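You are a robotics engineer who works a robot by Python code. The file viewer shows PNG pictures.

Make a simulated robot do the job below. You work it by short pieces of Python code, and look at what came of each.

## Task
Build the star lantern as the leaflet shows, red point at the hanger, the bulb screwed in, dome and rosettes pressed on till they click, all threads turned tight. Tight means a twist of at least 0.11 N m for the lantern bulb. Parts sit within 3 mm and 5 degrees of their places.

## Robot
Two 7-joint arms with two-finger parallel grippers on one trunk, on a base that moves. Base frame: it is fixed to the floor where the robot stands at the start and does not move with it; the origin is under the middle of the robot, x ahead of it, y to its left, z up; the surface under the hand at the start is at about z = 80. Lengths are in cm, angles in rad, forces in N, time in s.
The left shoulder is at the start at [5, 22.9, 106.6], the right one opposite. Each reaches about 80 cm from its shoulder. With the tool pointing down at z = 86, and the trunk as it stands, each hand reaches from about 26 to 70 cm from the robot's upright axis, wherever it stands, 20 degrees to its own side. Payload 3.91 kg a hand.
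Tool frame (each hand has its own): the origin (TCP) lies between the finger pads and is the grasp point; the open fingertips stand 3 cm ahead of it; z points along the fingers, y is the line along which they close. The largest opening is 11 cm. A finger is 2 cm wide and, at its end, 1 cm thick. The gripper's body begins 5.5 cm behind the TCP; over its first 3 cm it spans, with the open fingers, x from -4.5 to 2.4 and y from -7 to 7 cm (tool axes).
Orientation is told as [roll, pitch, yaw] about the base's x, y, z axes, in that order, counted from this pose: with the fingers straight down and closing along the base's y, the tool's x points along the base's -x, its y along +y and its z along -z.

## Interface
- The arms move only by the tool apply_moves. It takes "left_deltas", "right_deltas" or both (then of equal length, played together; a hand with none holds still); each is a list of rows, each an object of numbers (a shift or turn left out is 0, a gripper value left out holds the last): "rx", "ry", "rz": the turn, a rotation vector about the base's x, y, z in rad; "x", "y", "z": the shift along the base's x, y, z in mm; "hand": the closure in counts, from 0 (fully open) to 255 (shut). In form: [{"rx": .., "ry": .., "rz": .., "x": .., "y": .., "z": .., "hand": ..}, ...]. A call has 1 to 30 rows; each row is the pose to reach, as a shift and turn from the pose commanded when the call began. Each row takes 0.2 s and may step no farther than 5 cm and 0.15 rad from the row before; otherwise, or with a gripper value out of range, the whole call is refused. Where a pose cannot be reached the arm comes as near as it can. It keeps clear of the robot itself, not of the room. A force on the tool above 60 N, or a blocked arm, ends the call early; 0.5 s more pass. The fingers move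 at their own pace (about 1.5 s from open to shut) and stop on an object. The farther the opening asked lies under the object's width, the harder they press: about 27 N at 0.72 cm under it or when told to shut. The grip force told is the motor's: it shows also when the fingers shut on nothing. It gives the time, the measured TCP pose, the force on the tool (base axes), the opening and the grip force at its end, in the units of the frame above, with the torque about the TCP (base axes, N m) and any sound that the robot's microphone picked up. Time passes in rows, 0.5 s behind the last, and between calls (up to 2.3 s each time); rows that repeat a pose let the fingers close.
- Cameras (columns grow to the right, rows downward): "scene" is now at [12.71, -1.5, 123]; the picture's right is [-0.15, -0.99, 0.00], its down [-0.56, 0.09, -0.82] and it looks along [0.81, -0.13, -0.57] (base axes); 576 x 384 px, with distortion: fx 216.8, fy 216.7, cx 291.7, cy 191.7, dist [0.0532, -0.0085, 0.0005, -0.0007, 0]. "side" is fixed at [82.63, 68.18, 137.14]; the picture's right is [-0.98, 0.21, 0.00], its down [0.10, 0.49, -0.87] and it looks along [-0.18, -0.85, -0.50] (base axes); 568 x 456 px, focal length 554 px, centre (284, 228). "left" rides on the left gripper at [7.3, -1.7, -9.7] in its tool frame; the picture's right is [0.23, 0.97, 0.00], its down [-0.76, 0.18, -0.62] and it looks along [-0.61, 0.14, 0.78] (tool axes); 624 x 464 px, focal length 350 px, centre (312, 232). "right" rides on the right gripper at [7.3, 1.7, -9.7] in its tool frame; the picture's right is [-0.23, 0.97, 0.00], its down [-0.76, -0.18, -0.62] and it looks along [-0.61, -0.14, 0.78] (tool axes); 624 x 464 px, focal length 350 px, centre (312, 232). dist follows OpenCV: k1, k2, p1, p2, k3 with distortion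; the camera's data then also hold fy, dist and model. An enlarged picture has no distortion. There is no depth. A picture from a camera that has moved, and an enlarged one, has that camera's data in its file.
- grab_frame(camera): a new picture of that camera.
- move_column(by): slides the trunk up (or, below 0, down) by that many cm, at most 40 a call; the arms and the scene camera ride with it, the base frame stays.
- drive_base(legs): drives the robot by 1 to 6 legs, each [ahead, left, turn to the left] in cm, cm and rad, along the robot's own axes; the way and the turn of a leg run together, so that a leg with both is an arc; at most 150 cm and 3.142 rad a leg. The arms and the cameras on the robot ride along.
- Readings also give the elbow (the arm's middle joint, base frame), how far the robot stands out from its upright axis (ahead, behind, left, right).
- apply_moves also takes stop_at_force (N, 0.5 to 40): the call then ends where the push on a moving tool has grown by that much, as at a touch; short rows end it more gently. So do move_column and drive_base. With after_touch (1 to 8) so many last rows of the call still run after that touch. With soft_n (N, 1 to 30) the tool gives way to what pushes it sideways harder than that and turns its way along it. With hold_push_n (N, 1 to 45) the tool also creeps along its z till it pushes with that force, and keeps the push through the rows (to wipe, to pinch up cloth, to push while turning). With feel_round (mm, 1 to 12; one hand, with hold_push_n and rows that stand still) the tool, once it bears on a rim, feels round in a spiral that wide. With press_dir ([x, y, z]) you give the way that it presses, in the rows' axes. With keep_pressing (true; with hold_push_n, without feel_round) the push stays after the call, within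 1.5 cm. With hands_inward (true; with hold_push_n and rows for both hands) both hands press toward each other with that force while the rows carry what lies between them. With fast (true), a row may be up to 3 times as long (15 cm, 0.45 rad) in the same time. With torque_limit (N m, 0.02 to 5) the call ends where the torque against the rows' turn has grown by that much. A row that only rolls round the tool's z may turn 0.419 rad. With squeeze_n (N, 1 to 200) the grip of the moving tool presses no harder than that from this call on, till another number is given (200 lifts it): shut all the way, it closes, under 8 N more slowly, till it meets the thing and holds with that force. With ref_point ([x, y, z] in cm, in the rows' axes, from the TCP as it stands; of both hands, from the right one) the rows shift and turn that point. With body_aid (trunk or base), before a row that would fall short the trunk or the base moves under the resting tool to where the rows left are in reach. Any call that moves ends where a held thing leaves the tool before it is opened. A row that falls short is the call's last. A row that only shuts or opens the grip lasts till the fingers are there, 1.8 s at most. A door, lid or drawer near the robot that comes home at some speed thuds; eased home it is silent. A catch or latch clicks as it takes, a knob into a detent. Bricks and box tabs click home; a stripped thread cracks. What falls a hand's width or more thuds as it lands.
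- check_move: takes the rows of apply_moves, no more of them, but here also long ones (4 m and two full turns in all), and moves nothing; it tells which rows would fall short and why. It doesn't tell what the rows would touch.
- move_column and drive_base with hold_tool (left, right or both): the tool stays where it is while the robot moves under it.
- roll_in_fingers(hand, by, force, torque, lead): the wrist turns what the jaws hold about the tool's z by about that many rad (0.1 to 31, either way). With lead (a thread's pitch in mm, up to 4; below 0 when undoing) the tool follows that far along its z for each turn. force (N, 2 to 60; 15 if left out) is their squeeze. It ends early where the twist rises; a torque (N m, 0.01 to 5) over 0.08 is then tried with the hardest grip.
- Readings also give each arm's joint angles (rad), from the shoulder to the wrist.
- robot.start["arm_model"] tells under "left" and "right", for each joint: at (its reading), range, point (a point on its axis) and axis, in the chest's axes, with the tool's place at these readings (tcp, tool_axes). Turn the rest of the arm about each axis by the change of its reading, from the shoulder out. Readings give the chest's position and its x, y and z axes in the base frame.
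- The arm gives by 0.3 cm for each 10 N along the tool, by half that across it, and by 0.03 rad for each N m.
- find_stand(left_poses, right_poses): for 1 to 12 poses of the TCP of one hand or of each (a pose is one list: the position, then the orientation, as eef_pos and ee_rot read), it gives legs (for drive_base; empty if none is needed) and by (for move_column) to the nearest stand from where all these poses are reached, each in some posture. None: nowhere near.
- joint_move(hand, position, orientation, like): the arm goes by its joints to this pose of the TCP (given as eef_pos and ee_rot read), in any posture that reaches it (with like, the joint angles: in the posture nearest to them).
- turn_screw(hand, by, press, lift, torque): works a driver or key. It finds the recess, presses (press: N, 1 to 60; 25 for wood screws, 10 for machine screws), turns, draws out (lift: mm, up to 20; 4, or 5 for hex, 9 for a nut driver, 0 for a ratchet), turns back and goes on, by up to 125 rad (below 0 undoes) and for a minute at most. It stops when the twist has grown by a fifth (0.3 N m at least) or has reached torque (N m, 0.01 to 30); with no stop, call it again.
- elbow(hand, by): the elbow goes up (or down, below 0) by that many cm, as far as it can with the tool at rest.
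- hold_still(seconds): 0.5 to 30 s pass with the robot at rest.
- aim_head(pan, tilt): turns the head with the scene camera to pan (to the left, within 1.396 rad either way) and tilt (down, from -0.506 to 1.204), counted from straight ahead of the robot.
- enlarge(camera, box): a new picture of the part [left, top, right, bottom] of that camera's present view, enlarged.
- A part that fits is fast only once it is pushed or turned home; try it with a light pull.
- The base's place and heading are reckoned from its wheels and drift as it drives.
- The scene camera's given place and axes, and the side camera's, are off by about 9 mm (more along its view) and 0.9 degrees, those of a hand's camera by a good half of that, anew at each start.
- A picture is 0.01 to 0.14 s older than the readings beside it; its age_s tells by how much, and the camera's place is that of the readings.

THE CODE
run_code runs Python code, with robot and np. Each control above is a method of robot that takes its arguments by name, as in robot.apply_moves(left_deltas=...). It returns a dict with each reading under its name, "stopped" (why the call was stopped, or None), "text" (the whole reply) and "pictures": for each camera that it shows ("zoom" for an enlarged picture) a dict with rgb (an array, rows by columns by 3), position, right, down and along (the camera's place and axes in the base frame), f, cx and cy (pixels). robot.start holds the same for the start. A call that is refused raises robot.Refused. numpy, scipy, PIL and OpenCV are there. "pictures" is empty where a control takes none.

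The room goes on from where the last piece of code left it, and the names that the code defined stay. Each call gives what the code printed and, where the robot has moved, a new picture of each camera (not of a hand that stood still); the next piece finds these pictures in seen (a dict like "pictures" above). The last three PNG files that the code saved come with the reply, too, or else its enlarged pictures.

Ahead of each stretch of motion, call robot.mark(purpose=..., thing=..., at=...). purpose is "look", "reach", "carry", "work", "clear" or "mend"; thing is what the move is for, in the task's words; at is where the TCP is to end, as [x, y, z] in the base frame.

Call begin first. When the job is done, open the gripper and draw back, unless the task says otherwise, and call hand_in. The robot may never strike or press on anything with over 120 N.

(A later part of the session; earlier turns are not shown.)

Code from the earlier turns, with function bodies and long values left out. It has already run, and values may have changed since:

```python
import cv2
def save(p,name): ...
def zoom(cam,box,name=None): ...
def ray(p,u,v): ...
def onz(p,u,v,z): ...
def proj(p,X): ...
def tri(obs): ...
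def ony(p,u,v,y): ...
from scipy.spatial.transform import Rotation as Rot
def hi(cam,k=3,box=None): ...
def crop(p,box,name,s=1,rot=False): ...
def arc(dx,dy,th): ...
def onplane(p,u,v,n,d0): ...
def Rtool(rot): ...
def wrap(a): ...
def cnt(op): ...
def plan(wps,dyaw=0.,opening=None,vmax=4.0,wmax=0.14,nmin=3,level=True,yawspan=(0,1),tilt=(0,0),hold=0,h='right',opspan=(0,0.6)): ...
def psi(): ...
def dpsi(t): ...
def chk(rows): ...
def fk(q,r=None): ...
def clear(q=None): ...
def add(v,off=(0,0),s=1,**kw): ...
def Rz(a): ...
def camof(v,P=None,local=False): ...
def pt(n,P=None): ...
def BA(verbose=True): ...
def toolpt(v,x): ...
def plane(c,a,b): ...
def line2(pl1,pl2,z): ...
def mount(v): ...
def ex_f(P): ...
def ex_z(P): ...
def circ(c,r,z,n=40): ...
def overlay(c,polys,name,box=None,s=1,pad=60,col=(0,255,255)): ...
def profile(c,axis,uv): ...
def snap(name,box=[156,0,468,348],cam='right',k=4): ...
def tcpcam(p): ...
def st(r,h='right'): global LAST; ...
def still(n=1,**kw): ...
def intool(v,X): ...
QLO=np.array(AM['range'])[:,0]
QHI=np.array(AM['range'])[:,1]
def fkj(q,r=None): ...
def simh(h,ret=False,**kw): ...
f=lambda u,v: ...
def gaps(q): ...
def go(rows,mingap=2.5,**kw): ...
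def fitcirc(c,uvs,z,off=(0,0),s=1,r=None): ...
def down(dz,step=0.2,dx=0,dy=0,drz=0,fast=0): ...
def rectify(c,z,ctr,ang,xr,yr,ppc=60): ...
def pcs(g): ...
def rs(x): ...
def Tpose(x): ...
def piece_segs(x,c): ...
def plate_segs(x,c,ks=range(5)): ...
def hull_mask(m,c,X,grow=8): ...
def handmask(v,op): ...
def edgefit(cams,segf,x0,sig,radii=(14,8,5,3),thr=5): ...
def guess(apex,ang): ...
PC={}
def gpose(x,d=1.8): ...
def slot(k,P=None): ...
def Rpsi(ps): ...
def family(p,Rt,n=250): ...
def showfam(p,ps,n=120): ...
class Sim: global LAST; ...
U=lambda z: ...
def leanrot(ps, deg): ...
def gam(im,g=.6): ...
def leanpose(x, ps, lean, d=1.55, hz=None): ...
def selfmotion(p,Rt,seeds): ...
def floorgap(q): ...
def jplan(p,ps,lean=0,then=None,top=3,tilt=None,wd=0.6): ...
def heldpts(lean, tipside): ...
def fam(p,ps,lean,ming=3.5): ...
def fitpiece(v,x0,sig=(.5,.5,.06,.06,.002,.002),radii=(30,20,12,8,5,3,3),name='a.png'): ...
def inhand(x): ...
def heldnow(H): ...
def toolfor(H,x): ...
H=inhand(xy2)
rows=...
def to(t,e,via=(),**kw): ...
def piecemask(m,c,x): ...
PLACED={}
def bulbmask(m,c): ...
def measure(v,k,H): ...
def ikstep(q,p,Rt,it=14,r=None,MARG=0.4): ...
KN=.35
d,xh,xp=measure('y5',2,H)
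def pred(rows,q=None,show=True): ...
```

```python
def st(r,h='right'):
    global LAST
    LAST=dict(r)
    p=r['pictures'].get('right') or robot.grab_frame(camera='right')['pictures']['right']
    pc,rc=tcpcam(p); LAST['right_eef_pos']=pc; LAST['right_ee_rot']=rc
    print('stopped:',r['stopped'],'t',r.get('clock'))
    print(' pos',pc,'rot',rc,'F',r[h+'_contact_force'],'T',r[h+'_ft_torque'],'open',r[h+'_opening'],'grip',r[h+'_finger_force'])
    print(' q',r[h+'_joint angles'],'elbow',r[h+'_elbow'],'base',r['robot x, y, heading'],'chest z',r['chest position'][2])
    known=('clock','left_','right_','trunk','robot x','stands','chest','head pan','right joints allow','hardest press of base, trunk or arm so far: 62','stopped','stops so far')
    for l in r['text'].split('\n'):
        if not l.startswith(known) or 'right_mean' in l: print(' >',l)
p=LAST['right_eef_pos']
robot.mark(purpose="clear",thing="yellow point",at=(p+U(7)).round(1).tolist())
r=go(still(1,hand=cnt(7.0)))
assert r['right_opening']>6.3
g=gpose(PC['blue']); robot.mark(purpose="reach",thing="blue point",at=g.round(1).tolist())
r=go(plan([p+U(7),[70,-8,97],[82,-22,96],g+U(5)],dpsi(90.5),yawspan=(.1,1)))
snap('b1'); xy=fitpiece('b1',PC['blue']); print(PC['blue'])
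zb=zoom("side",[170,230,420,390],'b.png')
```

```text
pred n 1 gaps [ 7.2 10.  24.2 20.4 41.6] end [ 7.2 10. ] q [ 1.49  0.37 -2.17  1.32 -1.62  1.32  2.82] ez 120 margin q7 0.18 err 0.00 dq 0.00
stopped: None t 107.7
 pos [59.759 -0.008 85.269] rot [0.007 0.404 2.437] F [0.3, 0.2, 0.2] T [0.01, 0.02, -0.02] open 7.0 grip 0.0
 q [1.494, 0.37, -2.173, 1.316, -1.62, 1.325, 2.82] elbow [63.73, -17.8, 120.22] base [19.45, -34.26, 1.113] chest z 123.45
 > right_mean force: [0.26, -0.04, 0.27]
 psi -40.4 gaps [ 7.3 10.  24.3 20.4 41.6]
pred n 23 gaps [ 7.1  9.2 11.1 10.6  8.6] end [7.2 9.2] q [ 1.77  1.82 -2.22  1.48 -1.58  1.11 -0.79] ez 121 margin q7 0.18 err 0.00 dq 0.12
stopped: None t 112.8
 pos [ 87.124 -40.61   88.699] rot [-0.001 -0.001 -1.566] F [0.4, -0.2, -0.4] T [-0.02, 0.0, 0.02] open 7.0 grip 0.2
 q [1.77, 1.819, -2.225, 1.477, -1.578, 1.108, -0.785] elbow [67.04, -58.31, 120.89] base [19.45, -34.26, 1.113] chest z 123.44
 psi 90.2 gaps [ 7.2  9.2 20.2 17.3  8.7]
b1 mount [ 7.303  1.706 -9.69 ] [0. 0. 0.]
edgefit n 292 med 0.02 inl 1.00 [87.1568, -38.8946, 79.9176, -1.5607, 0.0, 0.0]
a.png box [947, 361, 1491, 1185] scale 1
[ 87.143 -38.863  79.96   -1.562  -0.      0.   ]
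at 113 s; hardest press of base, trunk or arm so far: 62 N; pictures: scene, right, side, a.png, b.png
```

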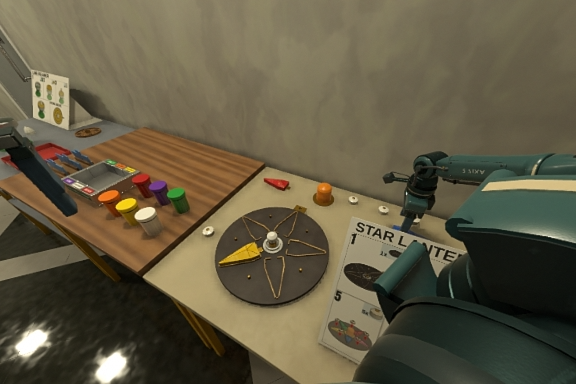

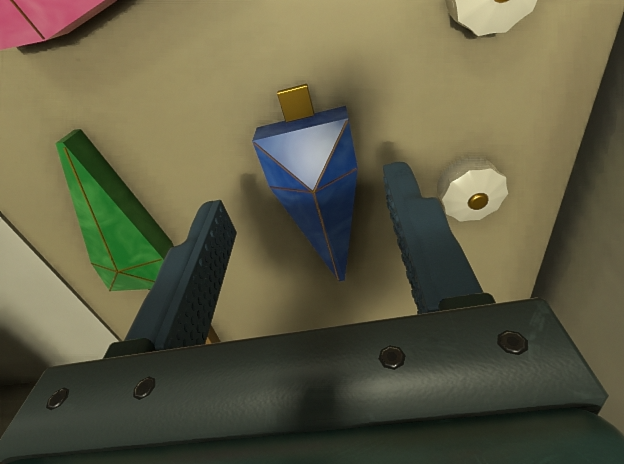

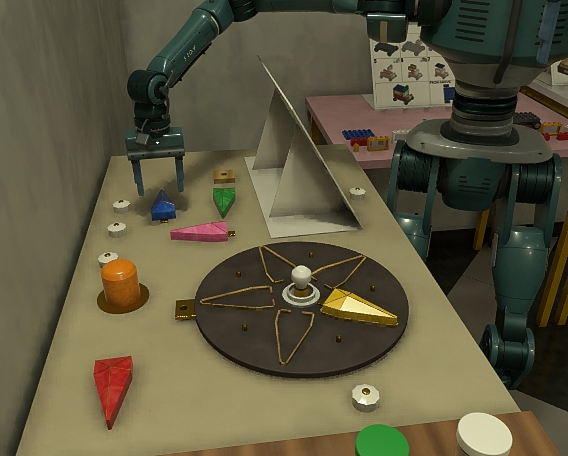

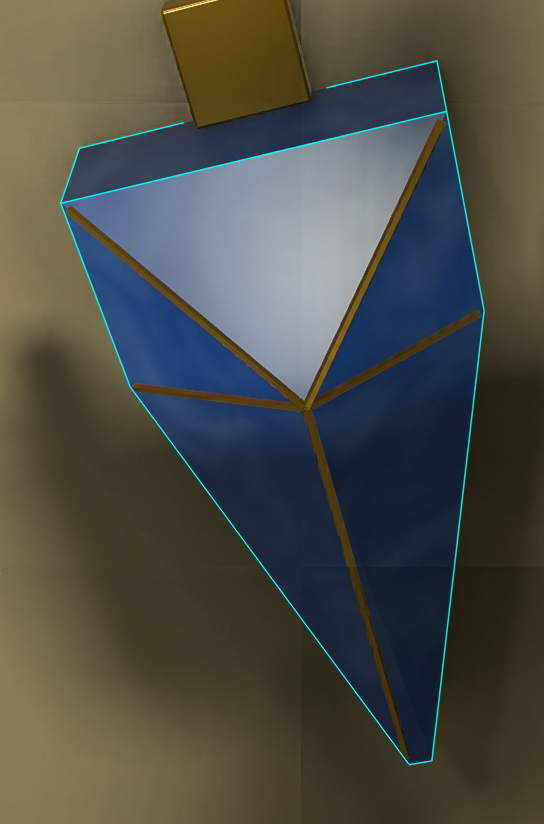

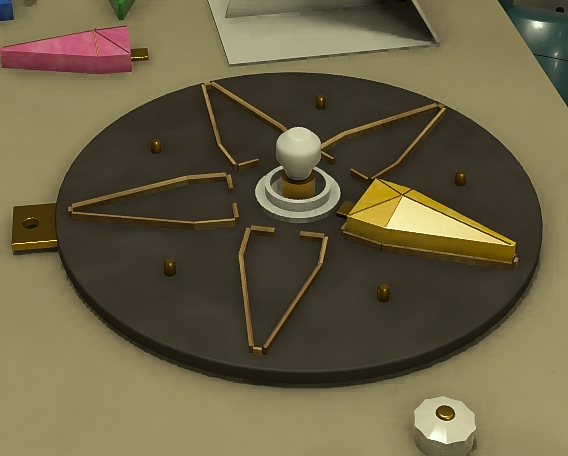

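```python
def grasp(xy,side,name,**kw):
    g=gpose(xy); ps=np.degrees(xy[3])+(0 if side>0 else 180)
    r=go(plan([g+U(2.3),g],dpsi(ps),vmax=2),**kw)
    assert r['stopped'] is None and np.linalg.norm(LAST['right_eef_pos']-g)<.35
    r=go(still(1,hand=255),squeeze_n=22,**kw)
    snap(name); x2=fitpiece(name,xy); print(g); return inhand(x2)
H=grasp(xy,-1,'b2'); print(H)
t,e=toolfor(H,slot(3)); p=LAST['right_eef_pos']
rows=to(t+U(1.6),e,via=[p+U(5),[80,-20,95],[67,-11,95.5],t+U(7)],yawspan=(.08,.85))
with Sim() as S_: S_.go(rows); S_.go(down(1.8))
```

```text
pred n 4 gaps [ 7.2  9.3 20.2 16.5  8.6] end [ 8.  10.5] q [ 1.6   1.68 -2.33  1.38 -1.4   0.86 -0.83] ez 122 margin q3 0.22 err 0.00 dq 0.05
stopped: None t 114.1
 pos [ 87.278 -40.846  83.728] rot [ 0.001  0.001 -1.561] F [0.0, -0.5, 0.2] T [-0.03, -0.03, -0.01] open 7.0 grip 0.0
 q [1.494, 1.669, -2.241, 1.379, -1.388, 0.841, -0.829] elbow [69.27, -54.95, 122.37] base [19.45, -34.26, 1.113] chest z 123.43
 psi 90.6 gaps [ 8.2 10.6 20.7 16.4  8.7]
pred n 1 gaps [ 8.2 10.6 20.7 16.4  8.7] end [ 8.2 10.6] q [ 1.49  1.67 -2.24  1.38 -1.39  0.84 -0.83] ez 122 margin q3 0.32 err 0.00 dq 0.00
stopped: None t 115.2
 pos [ 87.275 -40.836  83.718] rot [ 0.001  0.002 -1.56 ] F [-1.1, 0.1, 0.9] T [0.0, 0.01, 0.06] open 4.88 grip 20.1
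 q [1.496, 1.669, -2.241, 1.377, -1.388, 0.841, -0.831] elbow [69.27, -54.95, 122.37] base [19.45, -34.26, 1.113] chest z 123.43
 > right_mean force: [-0.19, 0.11, 0.11]
 psi 90.6 gaps [ 8.2 10.7 20.7 16.5  8.6]
b2 mount [ 7.303  1.707 -9.69 ] [-0.  0. -0.]
edgefit n 241 med 0.01 inl 1.00 [87.2375, -38.9674, 79.9014, -1.5567, 0.0, -0.0001]
a.png box [864, 513, 1525, 1432] scale 1
[ 87.175 -40.695  83.768]
(array([[-1.   ,  0.004,  0.002],
       [ 0.004,  1.   ,  0.001],
       [-0.002,  0.001, -1.   ]]), array([ 1.863, -0.021,  3.819]))
 pred n 22 gaps [ 6.2  3.4 10.7 10.2  8.6] end [6.2 3.4] q [ 1.4   0.92 -1.94  1.85 -1.83  1.12  1.57] ez 119 margin q3 0.32 err 0.00 dq 0.09
 pred n 9 gaps [ 5.6  2.9 12.3 11.2 35.2] end [5.6 2.9] q [ 1.36  0.9  -1.95  1.81 -1.85  1.09  1.57] ez 118 margin q3 0.61 err 0.00 dq 0.00
at 115 s; hardest press of base, trunk or arm so far: 62 N; pictures: scene, right, side, a.png
```

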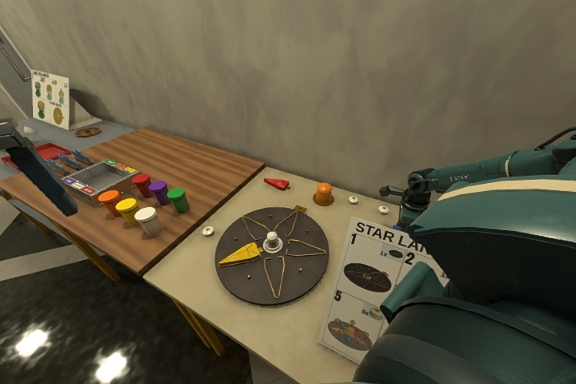

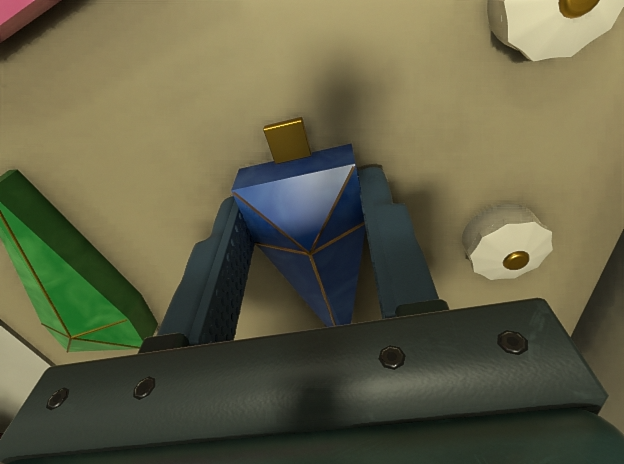

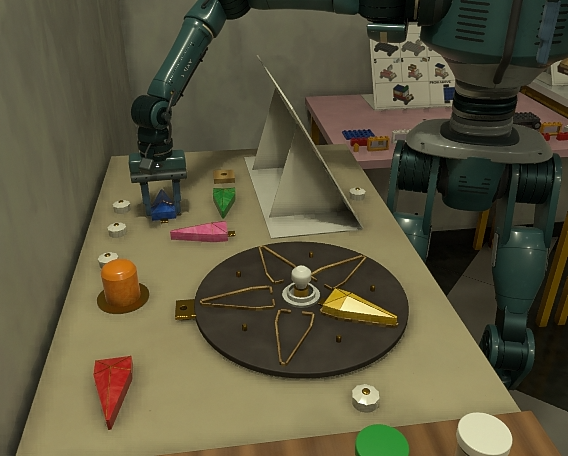

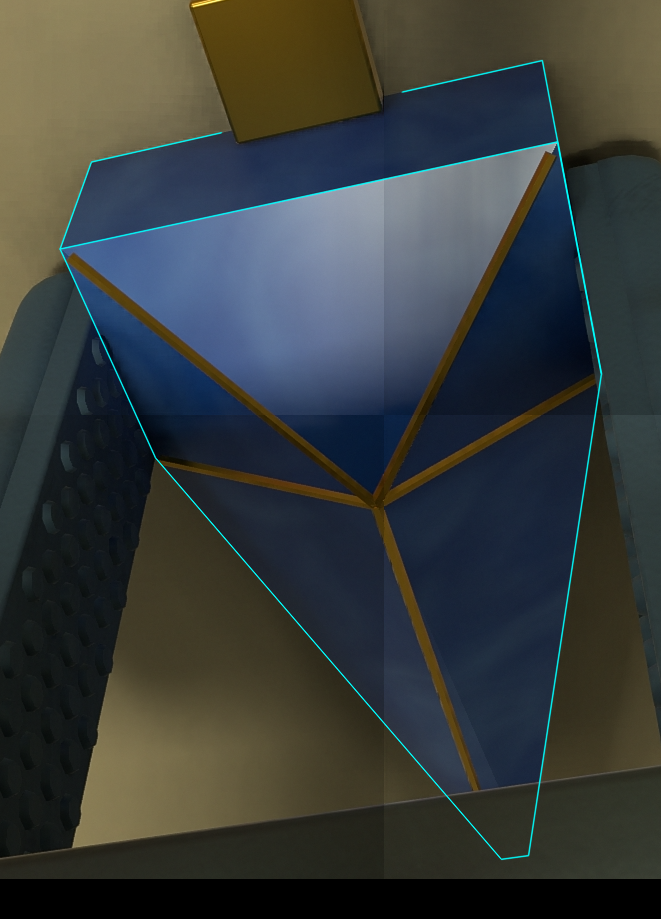

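```python
robot.mark(purpose="carry",thing="blue point",at=t.round(1).tolist())
r=go(to(t+U(2.0),e,via=[p+U(5),[80,-20,95],[67,-11,95.5],t+U(7)],yawspan=(.08,.85)))
d,xh,xp=measure('b3',3,H)
```

```text
pred n 22 gaps [ 6.3  3.6 10.7 10.2  8.6] end [6.3 3.6] q [ 1.41  0.93 -1.94  1.85 -1.83  1.13  1.57] ez 119 margin q3 0.32 err 0.00 dq 0.09
stopped: None t 120.1
 pos [59.897 -8.661 87.242] rot [-0.001  0.003 -2.589] F [0.3, -0.5, -1.1] T [0.01, -0.04, -0.03] open 4.88 grip 19.6
 q [1.361, 0.941, -1.88, 1.857, -1.847, 1.152, 1.555] elbow [72.16, -32.93, 118.75] base [19.45, -34.26, 1.113] chest z 123.47
 psi 31.7 gaps [ 5.9  3.2 12.2 11.  35.2]
b3 mount [ 7.303  1.707 -9.689] [-0.  0.  0.]
edgefit n 242 med 0.01 inl 1.00 [61.4862, -7.6548, 83.4273, -2.5858, -0.0013, 0.0012]
edgefit n 294 med 0.02 inl 1.00 [65.6644, -5.0764, 81.9076, -0.0741, -0.0016, -0.0009]
slip in hand [ 0.006  0.003 -0.    -0.   ] 
HAND CAM: slot - piece [-0.073 -0.053 -2.12  -0.002]
a.png box [0, 0, 2496, 1400] scale 0.5
edgefit n 237 med 0.02 inl 0.99 [65.565, -5.0757, 81.9074, -0.0742, -0.0015, -0.0007]
edgefit n 132 med 0.06 inl 1.00 [65.6854, -4.9328, 81.9077, -0.076, -0.0016, -0.0008]
edgefit n 180 med 0.02 inl 0.99 [61.4843, -7.6468, 83.3963, -2.5859, -0.0016, 0.0003]
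fixed cams: piece minus hand cam [-0.002  0.008 -0.031 -0.    -0.    -0.001]
b.png box [1183, 902, 1521, 1180] scale 2.5
at 120 s; hardest press of base, trunk or arm so far: 62 N; pictures: scene, right, side, a.png, b.png
```

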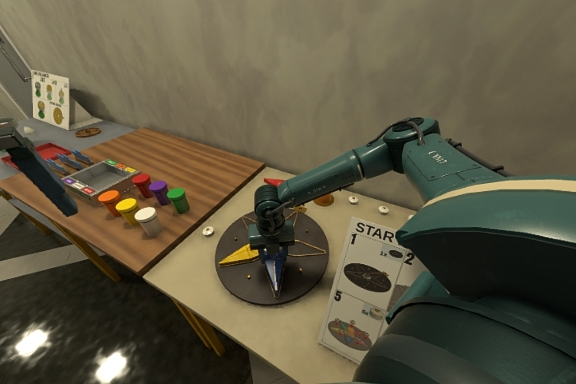

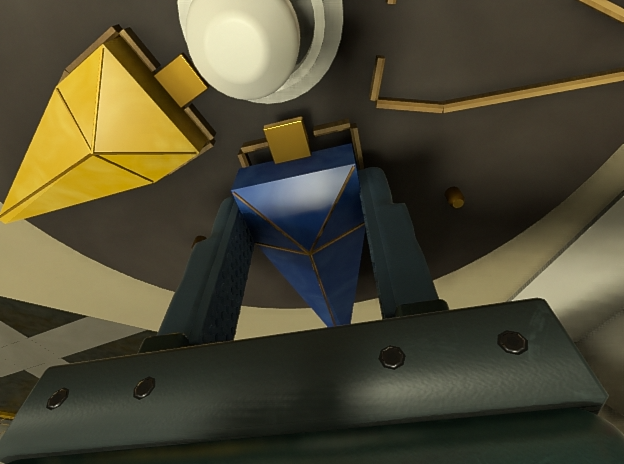

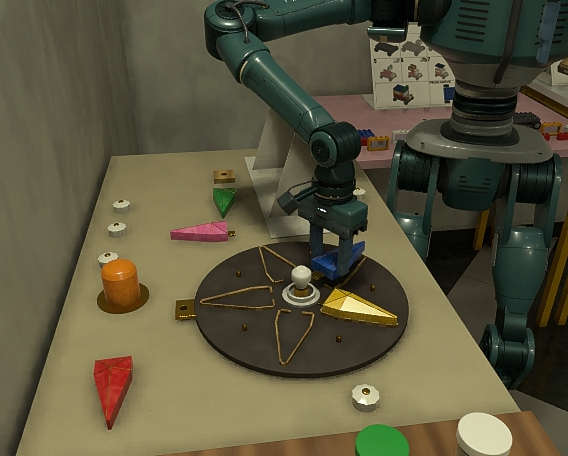

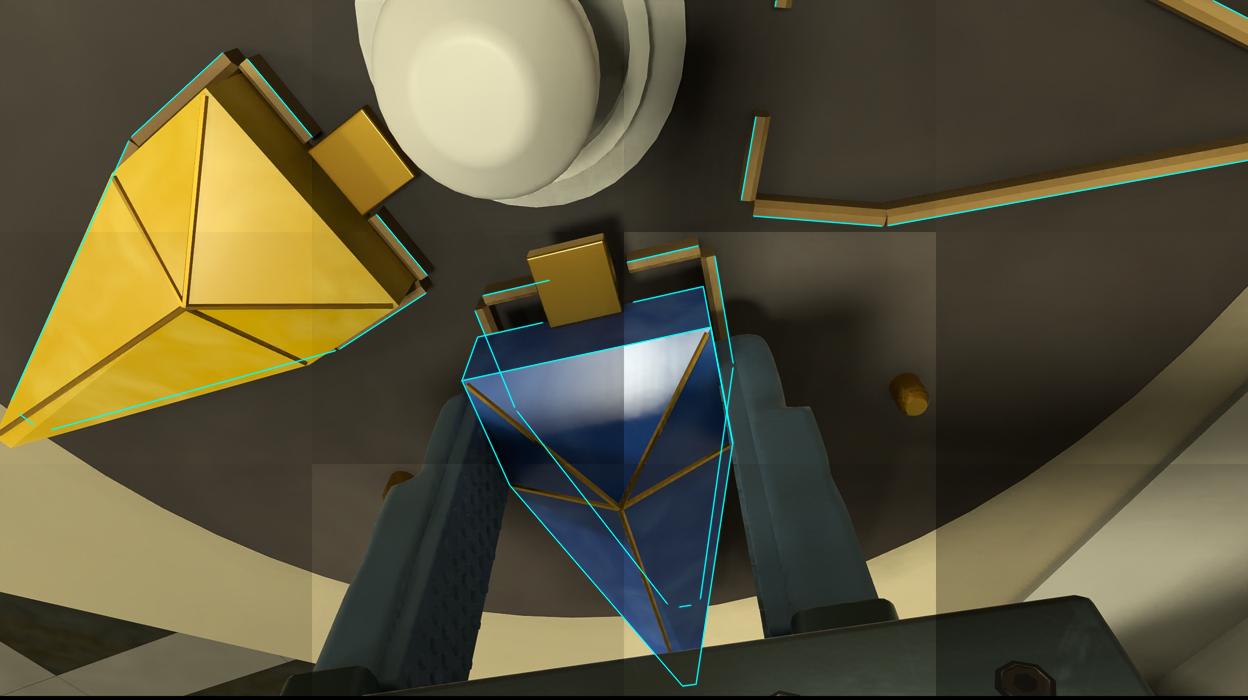

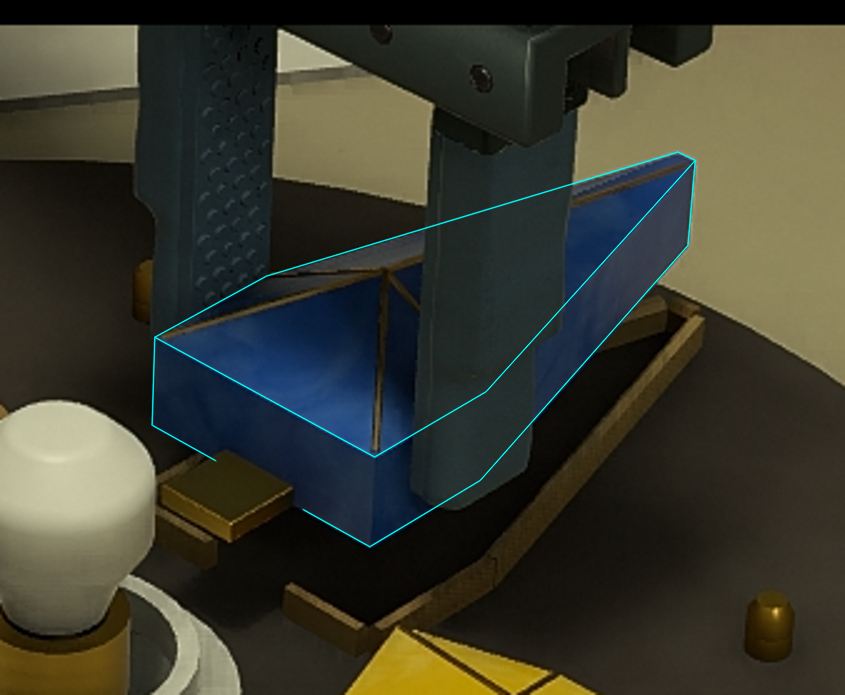

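```python
print('seat at',LAST['right_eef_pos'][2]+d[2])
r=go(down(-d[2]+0.25,0.18,dx=d[0],dy=d[1],drz=d[3],fast=1.0),stop_at_force=3.5,mingap=2)
d,xh,xp=measure('b4',3,H)
```

```text
seat at 85.12200114943607
pred n 10 gaps [ 5.1  2.4 12.1 11.1 35.2] end [5.1 2.4] q [ 1.32  0.91 -1.9   1.81 -1.88  1.1   1.56] ez 118 margin q4 0.66 err 0.00 dq 0.00
stopped: stopped in row 10 (right hand): the force on the tool changed by as much as was asked; the commanded pose now lies on the row's line, as far along as the tool got t 122.5
 pos [59.741 -8.538 85.17 ] rot [-0.     0.001 -2.588] F [0.9, -0.6, 0.4] T [-0.03, -0.01, -0.01] open 4.88 grip 20.0
 q [1.342, 0.911, -1.922, 1.817, -1.866, 1.1, 1.564] elbow [71.85, -32.41, 118.43] base [19.45, -34.26, 1.113] chest z 123.47
 psi 31.7 gaps [ 5.4  2.6 12.2 11.3 35.2]
b4 mount [ 7.303  1.707 -9.69 ] [0. 0. 0.]
edgefit n 202 med 0.01 inl 1.00 [61.3256, -7.534, 81.3538, -2.5848, -0.001, -0.0001]
edgefit n 287 med 0.07 inl 1.00 [65.6192, -4.9346, 81.9182, -0.0736, -0.0008, -0.0002]
slip in hand [ 0.007  0.003  0.    -0.   ] 
HAND CAM: slot - piece [ 0.043 -0.034 -0.036 -0.002]
a.png box [0, 0, 2496, 1400] scale 0.5
edgefit n 216 med 0.02 inl 1.00 [65.5657, -5.0588, 81.9182, -0.0747, -0.0008, -0.0002]
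edgefit n 98 med 0.05 inl 0.99 [65.6798, -4.9273, 81.9182, -0.0755, -0.0008, -0.0002]
edgefit n 166 med 0.04 inl 0.93 [61.3394, -7.5303, 81.3317, -2.5853, 0.002, 0.0012]
fixed cams: piece minus hand cam [ 0.014  0.004 -0.022 -0.     0.003  0.001]
b.png box [1185, 941, 1519, 1220] scale 2.5
at 123 s; hardest press of base, trunk or arm so far: 62 N; pictures: scene, right, side, a.png, b.png
```

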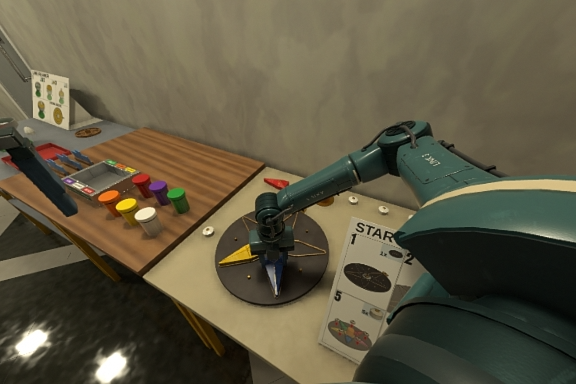

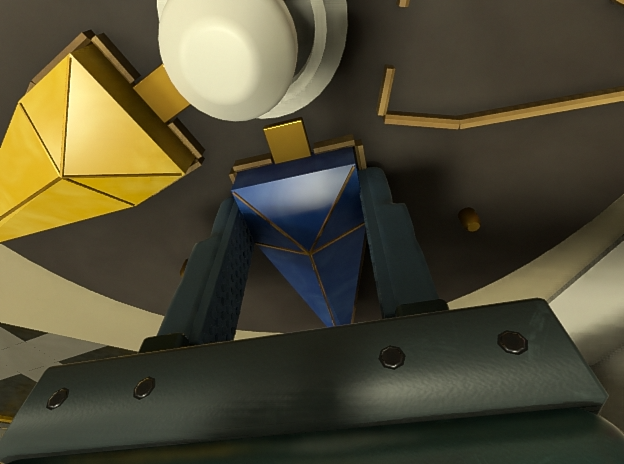

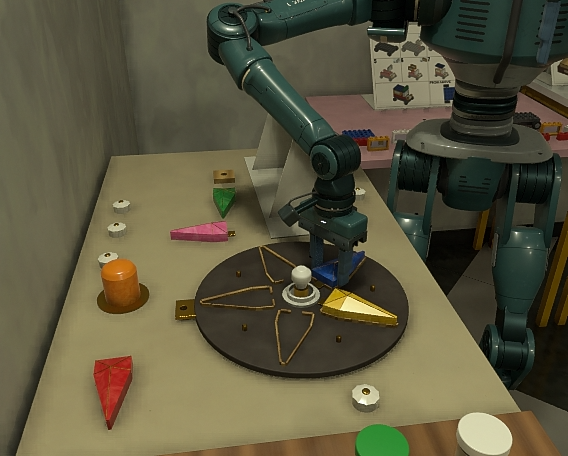

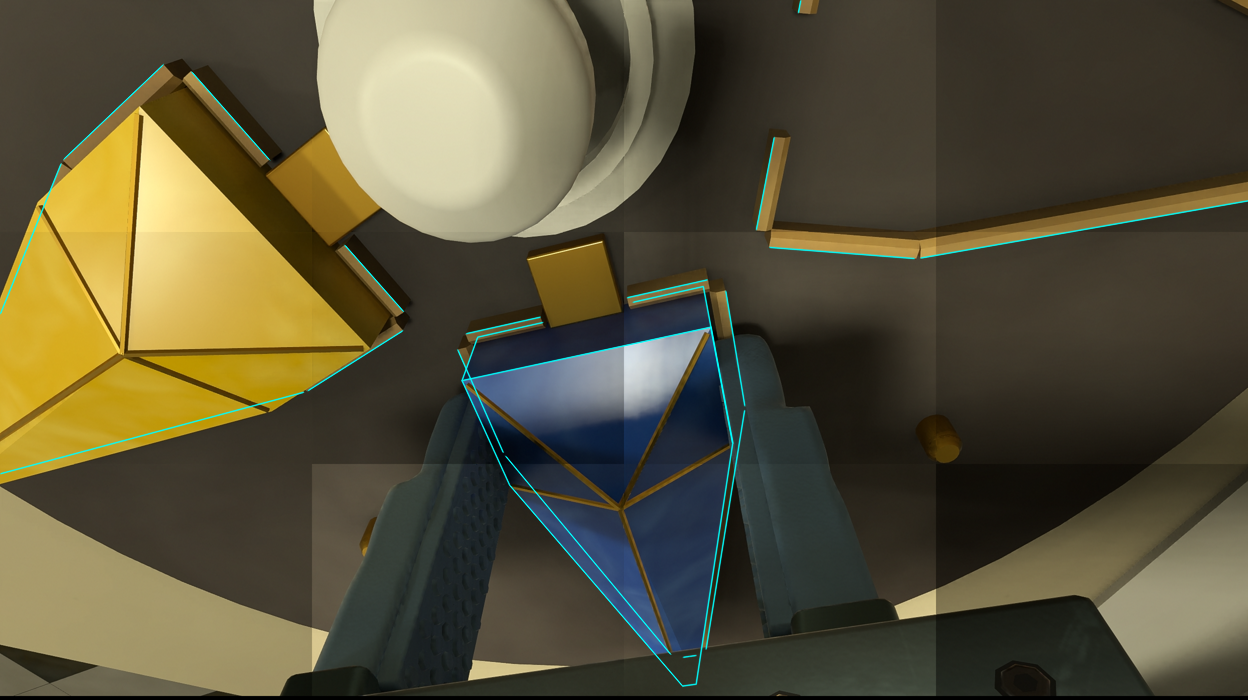

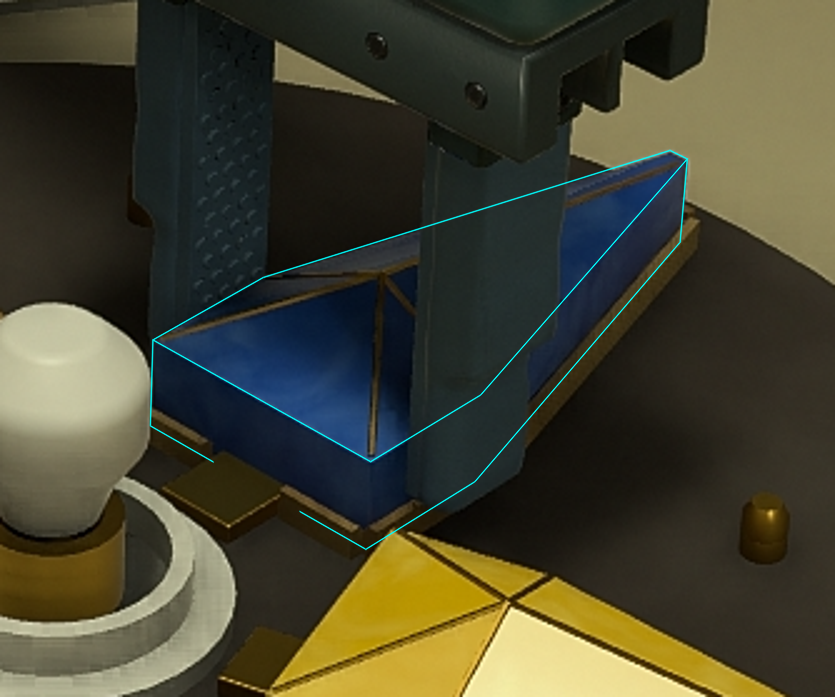

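```python
PLACED['blue']=slot(3)
for eb in (0,4):
  with Sim() as S_:
    p=LAST['right_eef_pos']
    g=gpose(PC['green']); S_.go(plan([p+U(7),[70,-13,97],[77,-28,97],g+U(7)],dpsi(81.6),yawspan=(.1,1)),'to green')
    if eb: S_.elbow(eb)
    S_.go(plan([g+U(2.3),g],vmax=2),'down')
    t=gpose(slot(1)); S_.go(plan([g+U(5),[76,-38,95],[76,-22,97],t+U(9)],dpsi(68)),'to slot'); q=LAST['right_joint angles']; S_.go(plan([t],vmax=1)); S_.setq(q); S_.elbow(10); S_.go(plan([t],vmax=1))
```

```text
to green pred n 21 gaps [ 5.5  2.7  6.6  7.  19.2] end [10.2  4.6] q [ 1.48  2.23 -2.03  2.06 -1.79  1.08 -0.44] ez 124 margin q2 0.33 err 0.00 dq 0.09
down pred n 6 gaps [ 8.6  2.7  6.5  7.1 22. ] end [8.7 2.8] q [ 1.5   2.08 -2.28  1.93 -1.86  0.85 -0.35] ez 123 margin q3 0.28 err 0.00 dq 0.04
to slot pred n 20 gaps [ 7.1  2.9  6.5  6.5 20.1] end [7.1 9.6] q [ 1.47  0.77 -1.74  1.38 -1.6   1.32  0.54] ez 121 margin q3 0.28 err 0.00 dq 0.05
 pred n 13 gaps [ 3.7  5.7 22.9 23.3 30.4] end [3.7 5.7] q [ 1.31  0.69 -1.77  1.22 -1.64  1.15  0.5 ] ez 116 margin q6 0.69 err 0.00 dq 0.01
elbow -> [ 1.9   0.55 -2.53  1.38 -1.04  0.91  0.42] [ 67.5 -23.1 130.7]
 pred n 13 gaps [ 7.1  9.  22.9 23.3 30.4] end [7.1 9. ] q [ 1.52  0.62 -2.17  1.22 -1.37  0.96  0.48] ez 121 margin q3 0.03 err 0.00 dq 0.04
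to green pred n 21 gaps [ 5.5  2.7  6.6  7.  19.2] end [10.2  4.6] q [ 1.48  2.23 -2.03  2.06 -1.79  1.08 -0.44] ez 124 margin q2 0.33 err 0.00 dq 0.09
elbow -> [ 1.22  2.17 -1.92  2.06 -1.71  0.91 -0.41] [ 59.6 -65.2 128.2]
down pred n 6 gaps [11.1  4.1  6.5  7.1 22. ] end [11.1  4.1] q [ 1.25  1.99 -2.16  1.93 -1.81  0.71 -0.3 ] ez 126 margin q2 0.40 err 0.00 dq 0.03
to slot pred n 20 gaps [ 5.5  4.1  6.5  6.5 20.1] end [5.5 8.1] q [ 1.36  0.78 -1.56  1.38 -1.69  1.4   0.53] ez 118 margin q3 0.41 err 0.00 dq 0.05
 pred n 13 gaps [ 2.1  4.3 22.9 23.3 30.4] end [2.1 4.3] q [ 1.21  0.7  -1.6   1.22 -1.75  1.23  0.49] ez 115 margin q6 0.61 err 0.00 dq 0.01
elbow -> [ 1.82  0.63 -2.36  1.38 -1.2   1.01  0.48] [ 68.9 -24.6 128.6]
 pred n 13 gaps [ 7.1  9.  22.9 23.3 30.4] end [7.1 9. ] q [ 1.52  0.62 -2.17  1.22 -1.38  0.97  0.48] ez 121 margin q3 0.21 err 0.00 dq 0.03
at 123 s; hardest press of base, trunk or arm so far: 62 N; pictures: none, as the robot has not moved
```

```python
p=LAST['right_eef_pos']
robot.mark(purpose="clear",thing="blue point",at=(p+U(7)).round(1).tolist())
r=go(still(1,hand=cnt(6.8)),mingap=2)
assert r['right_opening']>6.2
g=gpose(PC['green']); robot.mark(purpose="reach",thing="green point",at=g.round(1).tolist())
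r=go(plan([p+U(7),[70,-13,97],[77,-28,97],g+U(6.5)],dpsi(81.6),yawspan=(.1,1)),mingap=2)
snap('g1'); xy=fitpiece('g1',PC['green']); print(PC['green']); pred(plan([g+U(2.3),g],vmax=2))
zb=zoom("side",[170,0,330,150],'b.png')
```

```text
pred n 1 gaps [ 5.4  2.6 12.2 11.3 35.2] end [5.4 2.6] q [ 1.34  0.91 -1.92  1.82 -1.87  1.1   1.56] ez 118 margin q3 0.64 err 0.00 dq 0.00
stopped: None t 123.1
 pos [59.74  -8.538 85.171] rot [-0.     0.001 -2.588] F [0.6, 0.1, 0.1] T [0.04, -0.01, -0.04] open 6.81 grip 0.1
 q [1.342, 0.911, -1.922, 1.817, -1.866, 1.1, 1.564] elbow [71.85, -32.41, 118.43] base [19.45, -34.26, 1.113] chest z 123.48
 > right_mean force: [0.0, 0.27, 0.29]
 psi 31.7 gaps [ 5.4  2.7 12.2 11.4 35.3]
pred n 21 gaps [ 5.5  2.7  6.7  7.2 19.1] end [10.1  4.4] q [ 1.48  2.22 -2.05  2.05 -1.79  1.06 -0.44] ez 124 margin q2 0.34 err 0.00 dq 0.09
stopped: None t 127.7
 pos [ 73.597 -45.935  90.266] rot [ 0.003  0.003 -1.725] F [0.2, -0.9, 0.1] T [0.01, 0.03, 0.0] open 6.81 grip 0.0
 q [1.468, 2.217, -2.042, 2.049, -1.789, 1.051, -0.426] elbow [57.94, -66.74, 124.65] base [19.45, -34.26, 1.113] chest z 123.49
 psi 81.2 gaps [10.3  4.5  6.7  7.3 21.9]
g1 mount [ 7.304  1.707 -9.69 ] [0. 0. 0.]
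edgefit n 376 med 0.01 inl 1.00 [73.3158, -47.7615, 79.9108, 1.425, -0.0001, 0.0]
a.png box [913, -309, 1483, 799] scale 1
[ 73.244 -47.787  79.963   1.424   0.      0.   ]
pred n 6 gaps [ 8.8  2.9  6.7  7.4 21.9] end [8.9 3. ] q [ 1.49  2.07 -2.28  1.92 -1.85  0.84 -0.35] ez 123 margin q3 0.29 err 0.00 dq 0.04
at 128 s; hardest press of base, trunk or arm so far: 62 N; pictures: scene, right, side, a.png, b.png
```

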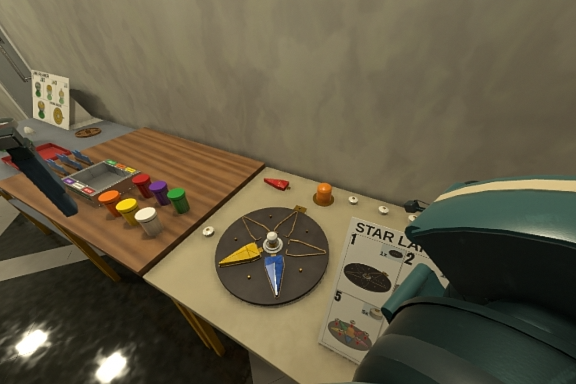

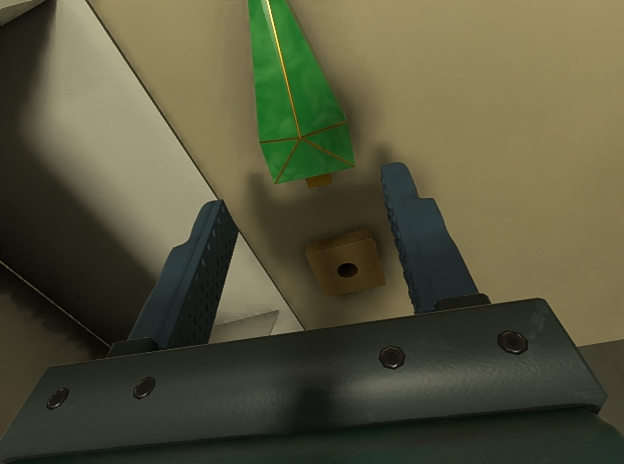

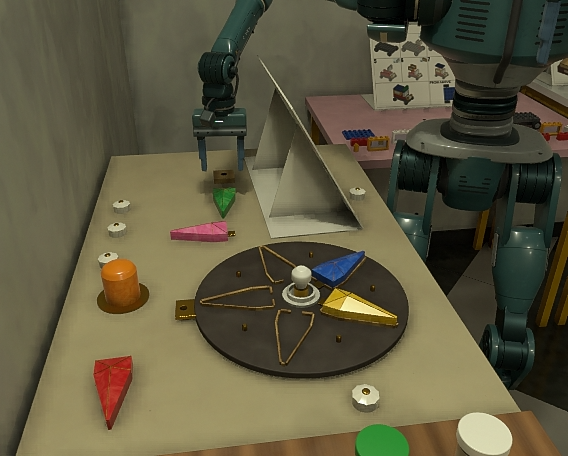

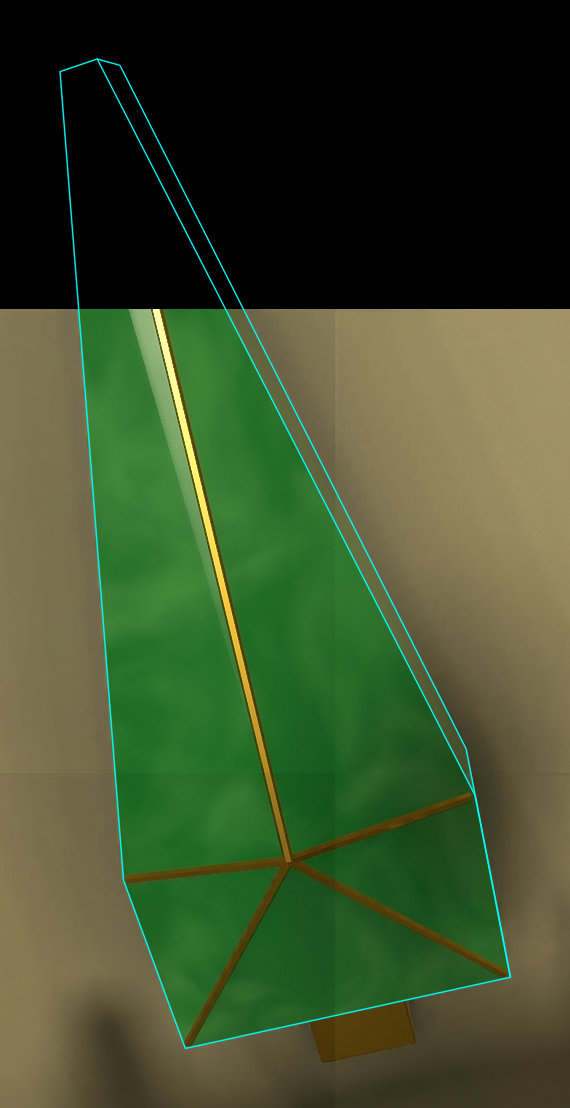

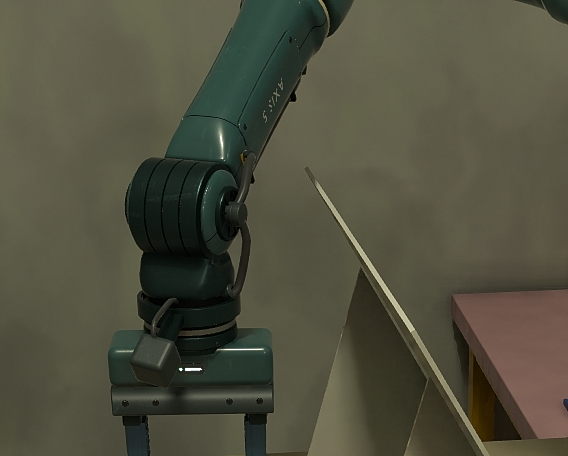

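```python
H=grasp(xy,1,'g2'); print(H)
assert abs(H[1][1])<.15 and 4.7<LAST['right_opening']<5.05
t,e=toolfor(H,slot(1)); p=LAST['right_eef_pos']
robot.mark(purpose="carry",thing="green point",at=t.round(1).tolist())
r=go(to(t+U(2.2),e,via=[p+U(5),[76.5,-38,95],[76.5,-20,96],t+U(8)],yawspan=(.08,.85)))
d,xh,xp=measure('g3',1,H)
```

```text
pred n 6 gaps [ 8.8  3.   6.7  7.4 21.9] end [8.9 3. ] q [ 1.49  2.07 -2.28  1.92 -1.85  0.83 -0.36] ez 123 margin q3 0.29 err 0.00 dq 0.04
stopped: None t 129.3
 pos [ 73.567 -46.231  83.712] rot [ 0.001  0.002 -1.719] F [-0.4, 1.3, -0.1] T [-0.03, -0.01, -0.01] open 6.81 grip 0.1
 q [1.557, 2.096, -2.313, 1.92, -1.874, 0.867, -0.375] elbow [60.5, -64.52, 122.45] base [19.45, -34.26, 1.113] chest z 123.73
 psi 81.5 gaps [ 8.2  2.4  7.5  8.1 22.2]
pred n 1 gaps [ 8.2  2.4  7.5  8.1 22.2] end [8.2 2.4] q [ 1.56  2.1  -2.31  1.92 -1.87  0.87 -0.38] ez 123 margin q3 0.25 err 0.00 dq 0.00
Traceback (most recent call last):
  File "code65", line 2, in <module>
    H=grasp(xy,1,'g2'); print(H)
  File "code60", line 6, in grasp
    r=go(still(1,hand=255),squeeze_n=22,**kw)
  File "code32", line 37, in go
    assert g[:4].min()>mingap,'too near the leaflet'
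           ^^^^^^^^^^^^^^^^^^
AssertionError: too near the leaflet
at 129 s; hardest press of base, trunk or arm so far: 62 N; pictures: scene, right, side
```

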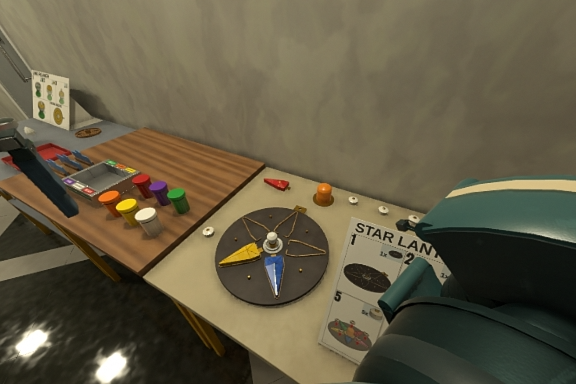

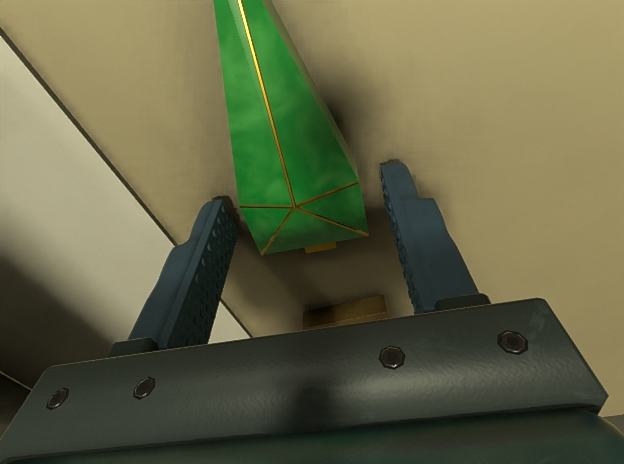

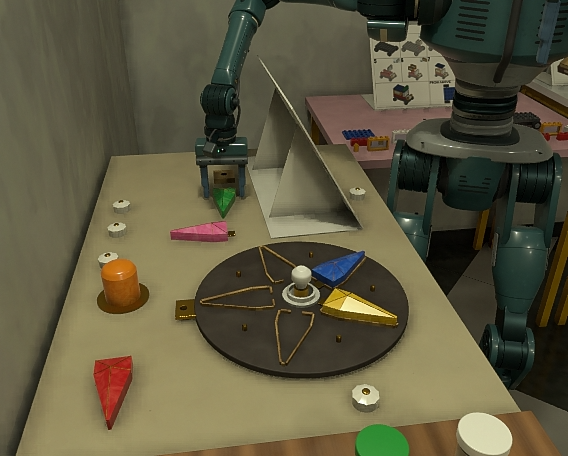

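```python
r=go(still(1,hand=255),squeeze_n=22,mingap=2)
snap('g2'); H=inhand(fitpiece('g2',xy)); print(H)
assert abs(H[1][1])<.15 and 4.7<LAST['right_opening']<5.05
t,e=toolfor(H,slot(1)); p=LAST['right_eef_pos']
robot.mark(purpose="carry",thing="green point",at=t.round(1).tolist())
rows=to(t+U(2.4),e,via=[p+[.6,0,5],[76.5,-38,95],[76.5,-20,96],t+U(8)],yawspan=(.08,.85))
gg,q=pred(rows); assert gaps(q)[0]>3.5
r=go(rows,mingap=2)
d,xh,xp=measure('g3',1,H)
```

```text
pred n 1 gaps [ 8.2  2.4  7.5  8.1 22.2] end [8.2 2.4] q [ 1.56  2.1  -2.31  1.92 -1.87  0.87 -0.38] ez 123 margin q3 0.25 err 0.00 dq 0.00
stopped: None t 130.5
 pos [ 73.464 -46.045  83.733] rot [-0.005 -0.002 -1.718] F [0.9, -0.3, -0.9] T [0.05, -0.04, -0.04] open 4.94 grip 20.9
 q [1.557, 2.089, -2.311, 1.915, -1.862, 0.873, -0.382] elbow [60.88, -64.71, 122.56] base [19.45, -34.26, 1.113] chest z 123.73
 > right_mean force: [-0.02, 0.2, -0.17]
 psi 81.6 gaps [ 8.2  2.5  7.7  8.  22.1]
g2 mount [ 7.303  1.708 -9.689] [-0. -0.  0.]
edgefit n 426 med 0.01 inl 1.00 [73.1807, -47.7873, 79.9077, 1.4229, -0.0006, -0.0001]
a.png box [755, -372, 1535, 1082] scale 1
(array([[ 1.   ,  0.001, -0.002],
       [ 0.001, -1.   , -0.005],
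       [-0.002,  0.005, -1.   ]]), array([-1.758, -0.008,  3.828]))
pred n 24 gaps [ 5.3  2.7  7.1  7.2 19.5] end [5.3 7.2] q [ 1.38  0.71 -1.82  1.26 -1.59  1.16  0.5 ] ez 118 margin q3 0.25 err 0.00 dq 0.06
pred n 24 gaps [ 5.3  2.7  7.1  7.2 19.5] end [5.3 7.2] q [ 1.38  0.71 -1.82  1.26 -1.59  1.16  0.5 ] ez 118 margin q3 0.25 err 0.00 dq 0.06
stopped: None t 135.8
 pos [68.391  1.191 87.538] rot [-0.005 -0.001 -1.958] F [0.2, 0.0, 0.9] T [-0.01, -0.02, -0.01] open 4.9 grip 20.6
 q [1.384, 0.716, -1.836, 1.269, -1.592, 1.159, 0.506] elbow [69.8, -26.45, 118.29] base [19.45, -34.26, 1.113] chest z 123.53
 psi 67.8 gaps [ 5.3  7.2 22.8 24.3 30.3]
g3 mount [ 7.303  1.707 -9.69 ] [ 0. -0.  0.]
edgefit n 423 med 0.01 inl 1.00 [67.7028, -0.4252, 83.7141, 1.1825, -0.0005, -0.0008]
edgefit n 392 med 0.01 inl 1.00 [65.7048, -4.9945, 81.9737, -0.0742, 0.0001, 0.0012]
slip in hand [0.003 0.005 0.002 0.   ] 
HAND CAM: slot - piece [-0.104  0.058 -2.34  -0.   ]
a.png box [0, 0, 2496, 1400] scale 0.5
edgefit n 166 med 0.00 inl 1.00 [65.5741, -5.0009, 81.9736, -0.075, 0.0001, 0.0012]
edgefit n 101 med 0.01 inl 0.96 [65.6686, -4.9498, 81.9736, -0.0768, 0.0001, 0.0012]
edgefit n 181 med 0.01 inl 0.99 [67.6874, -0.4479, 83.686, 1.1818, -0.002, 0.0009]
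fixed cams: piece minus hand cam [-0.015 -0.023 -0.028 -0.001 -0.001  0.002]
b.png box [1046, 1108, 1307, 1469] scale 2.5
at 136 s; hardest press of base, trunk or arm so far: 62 N; pictures: scene, right, side, a.png, b.png
```

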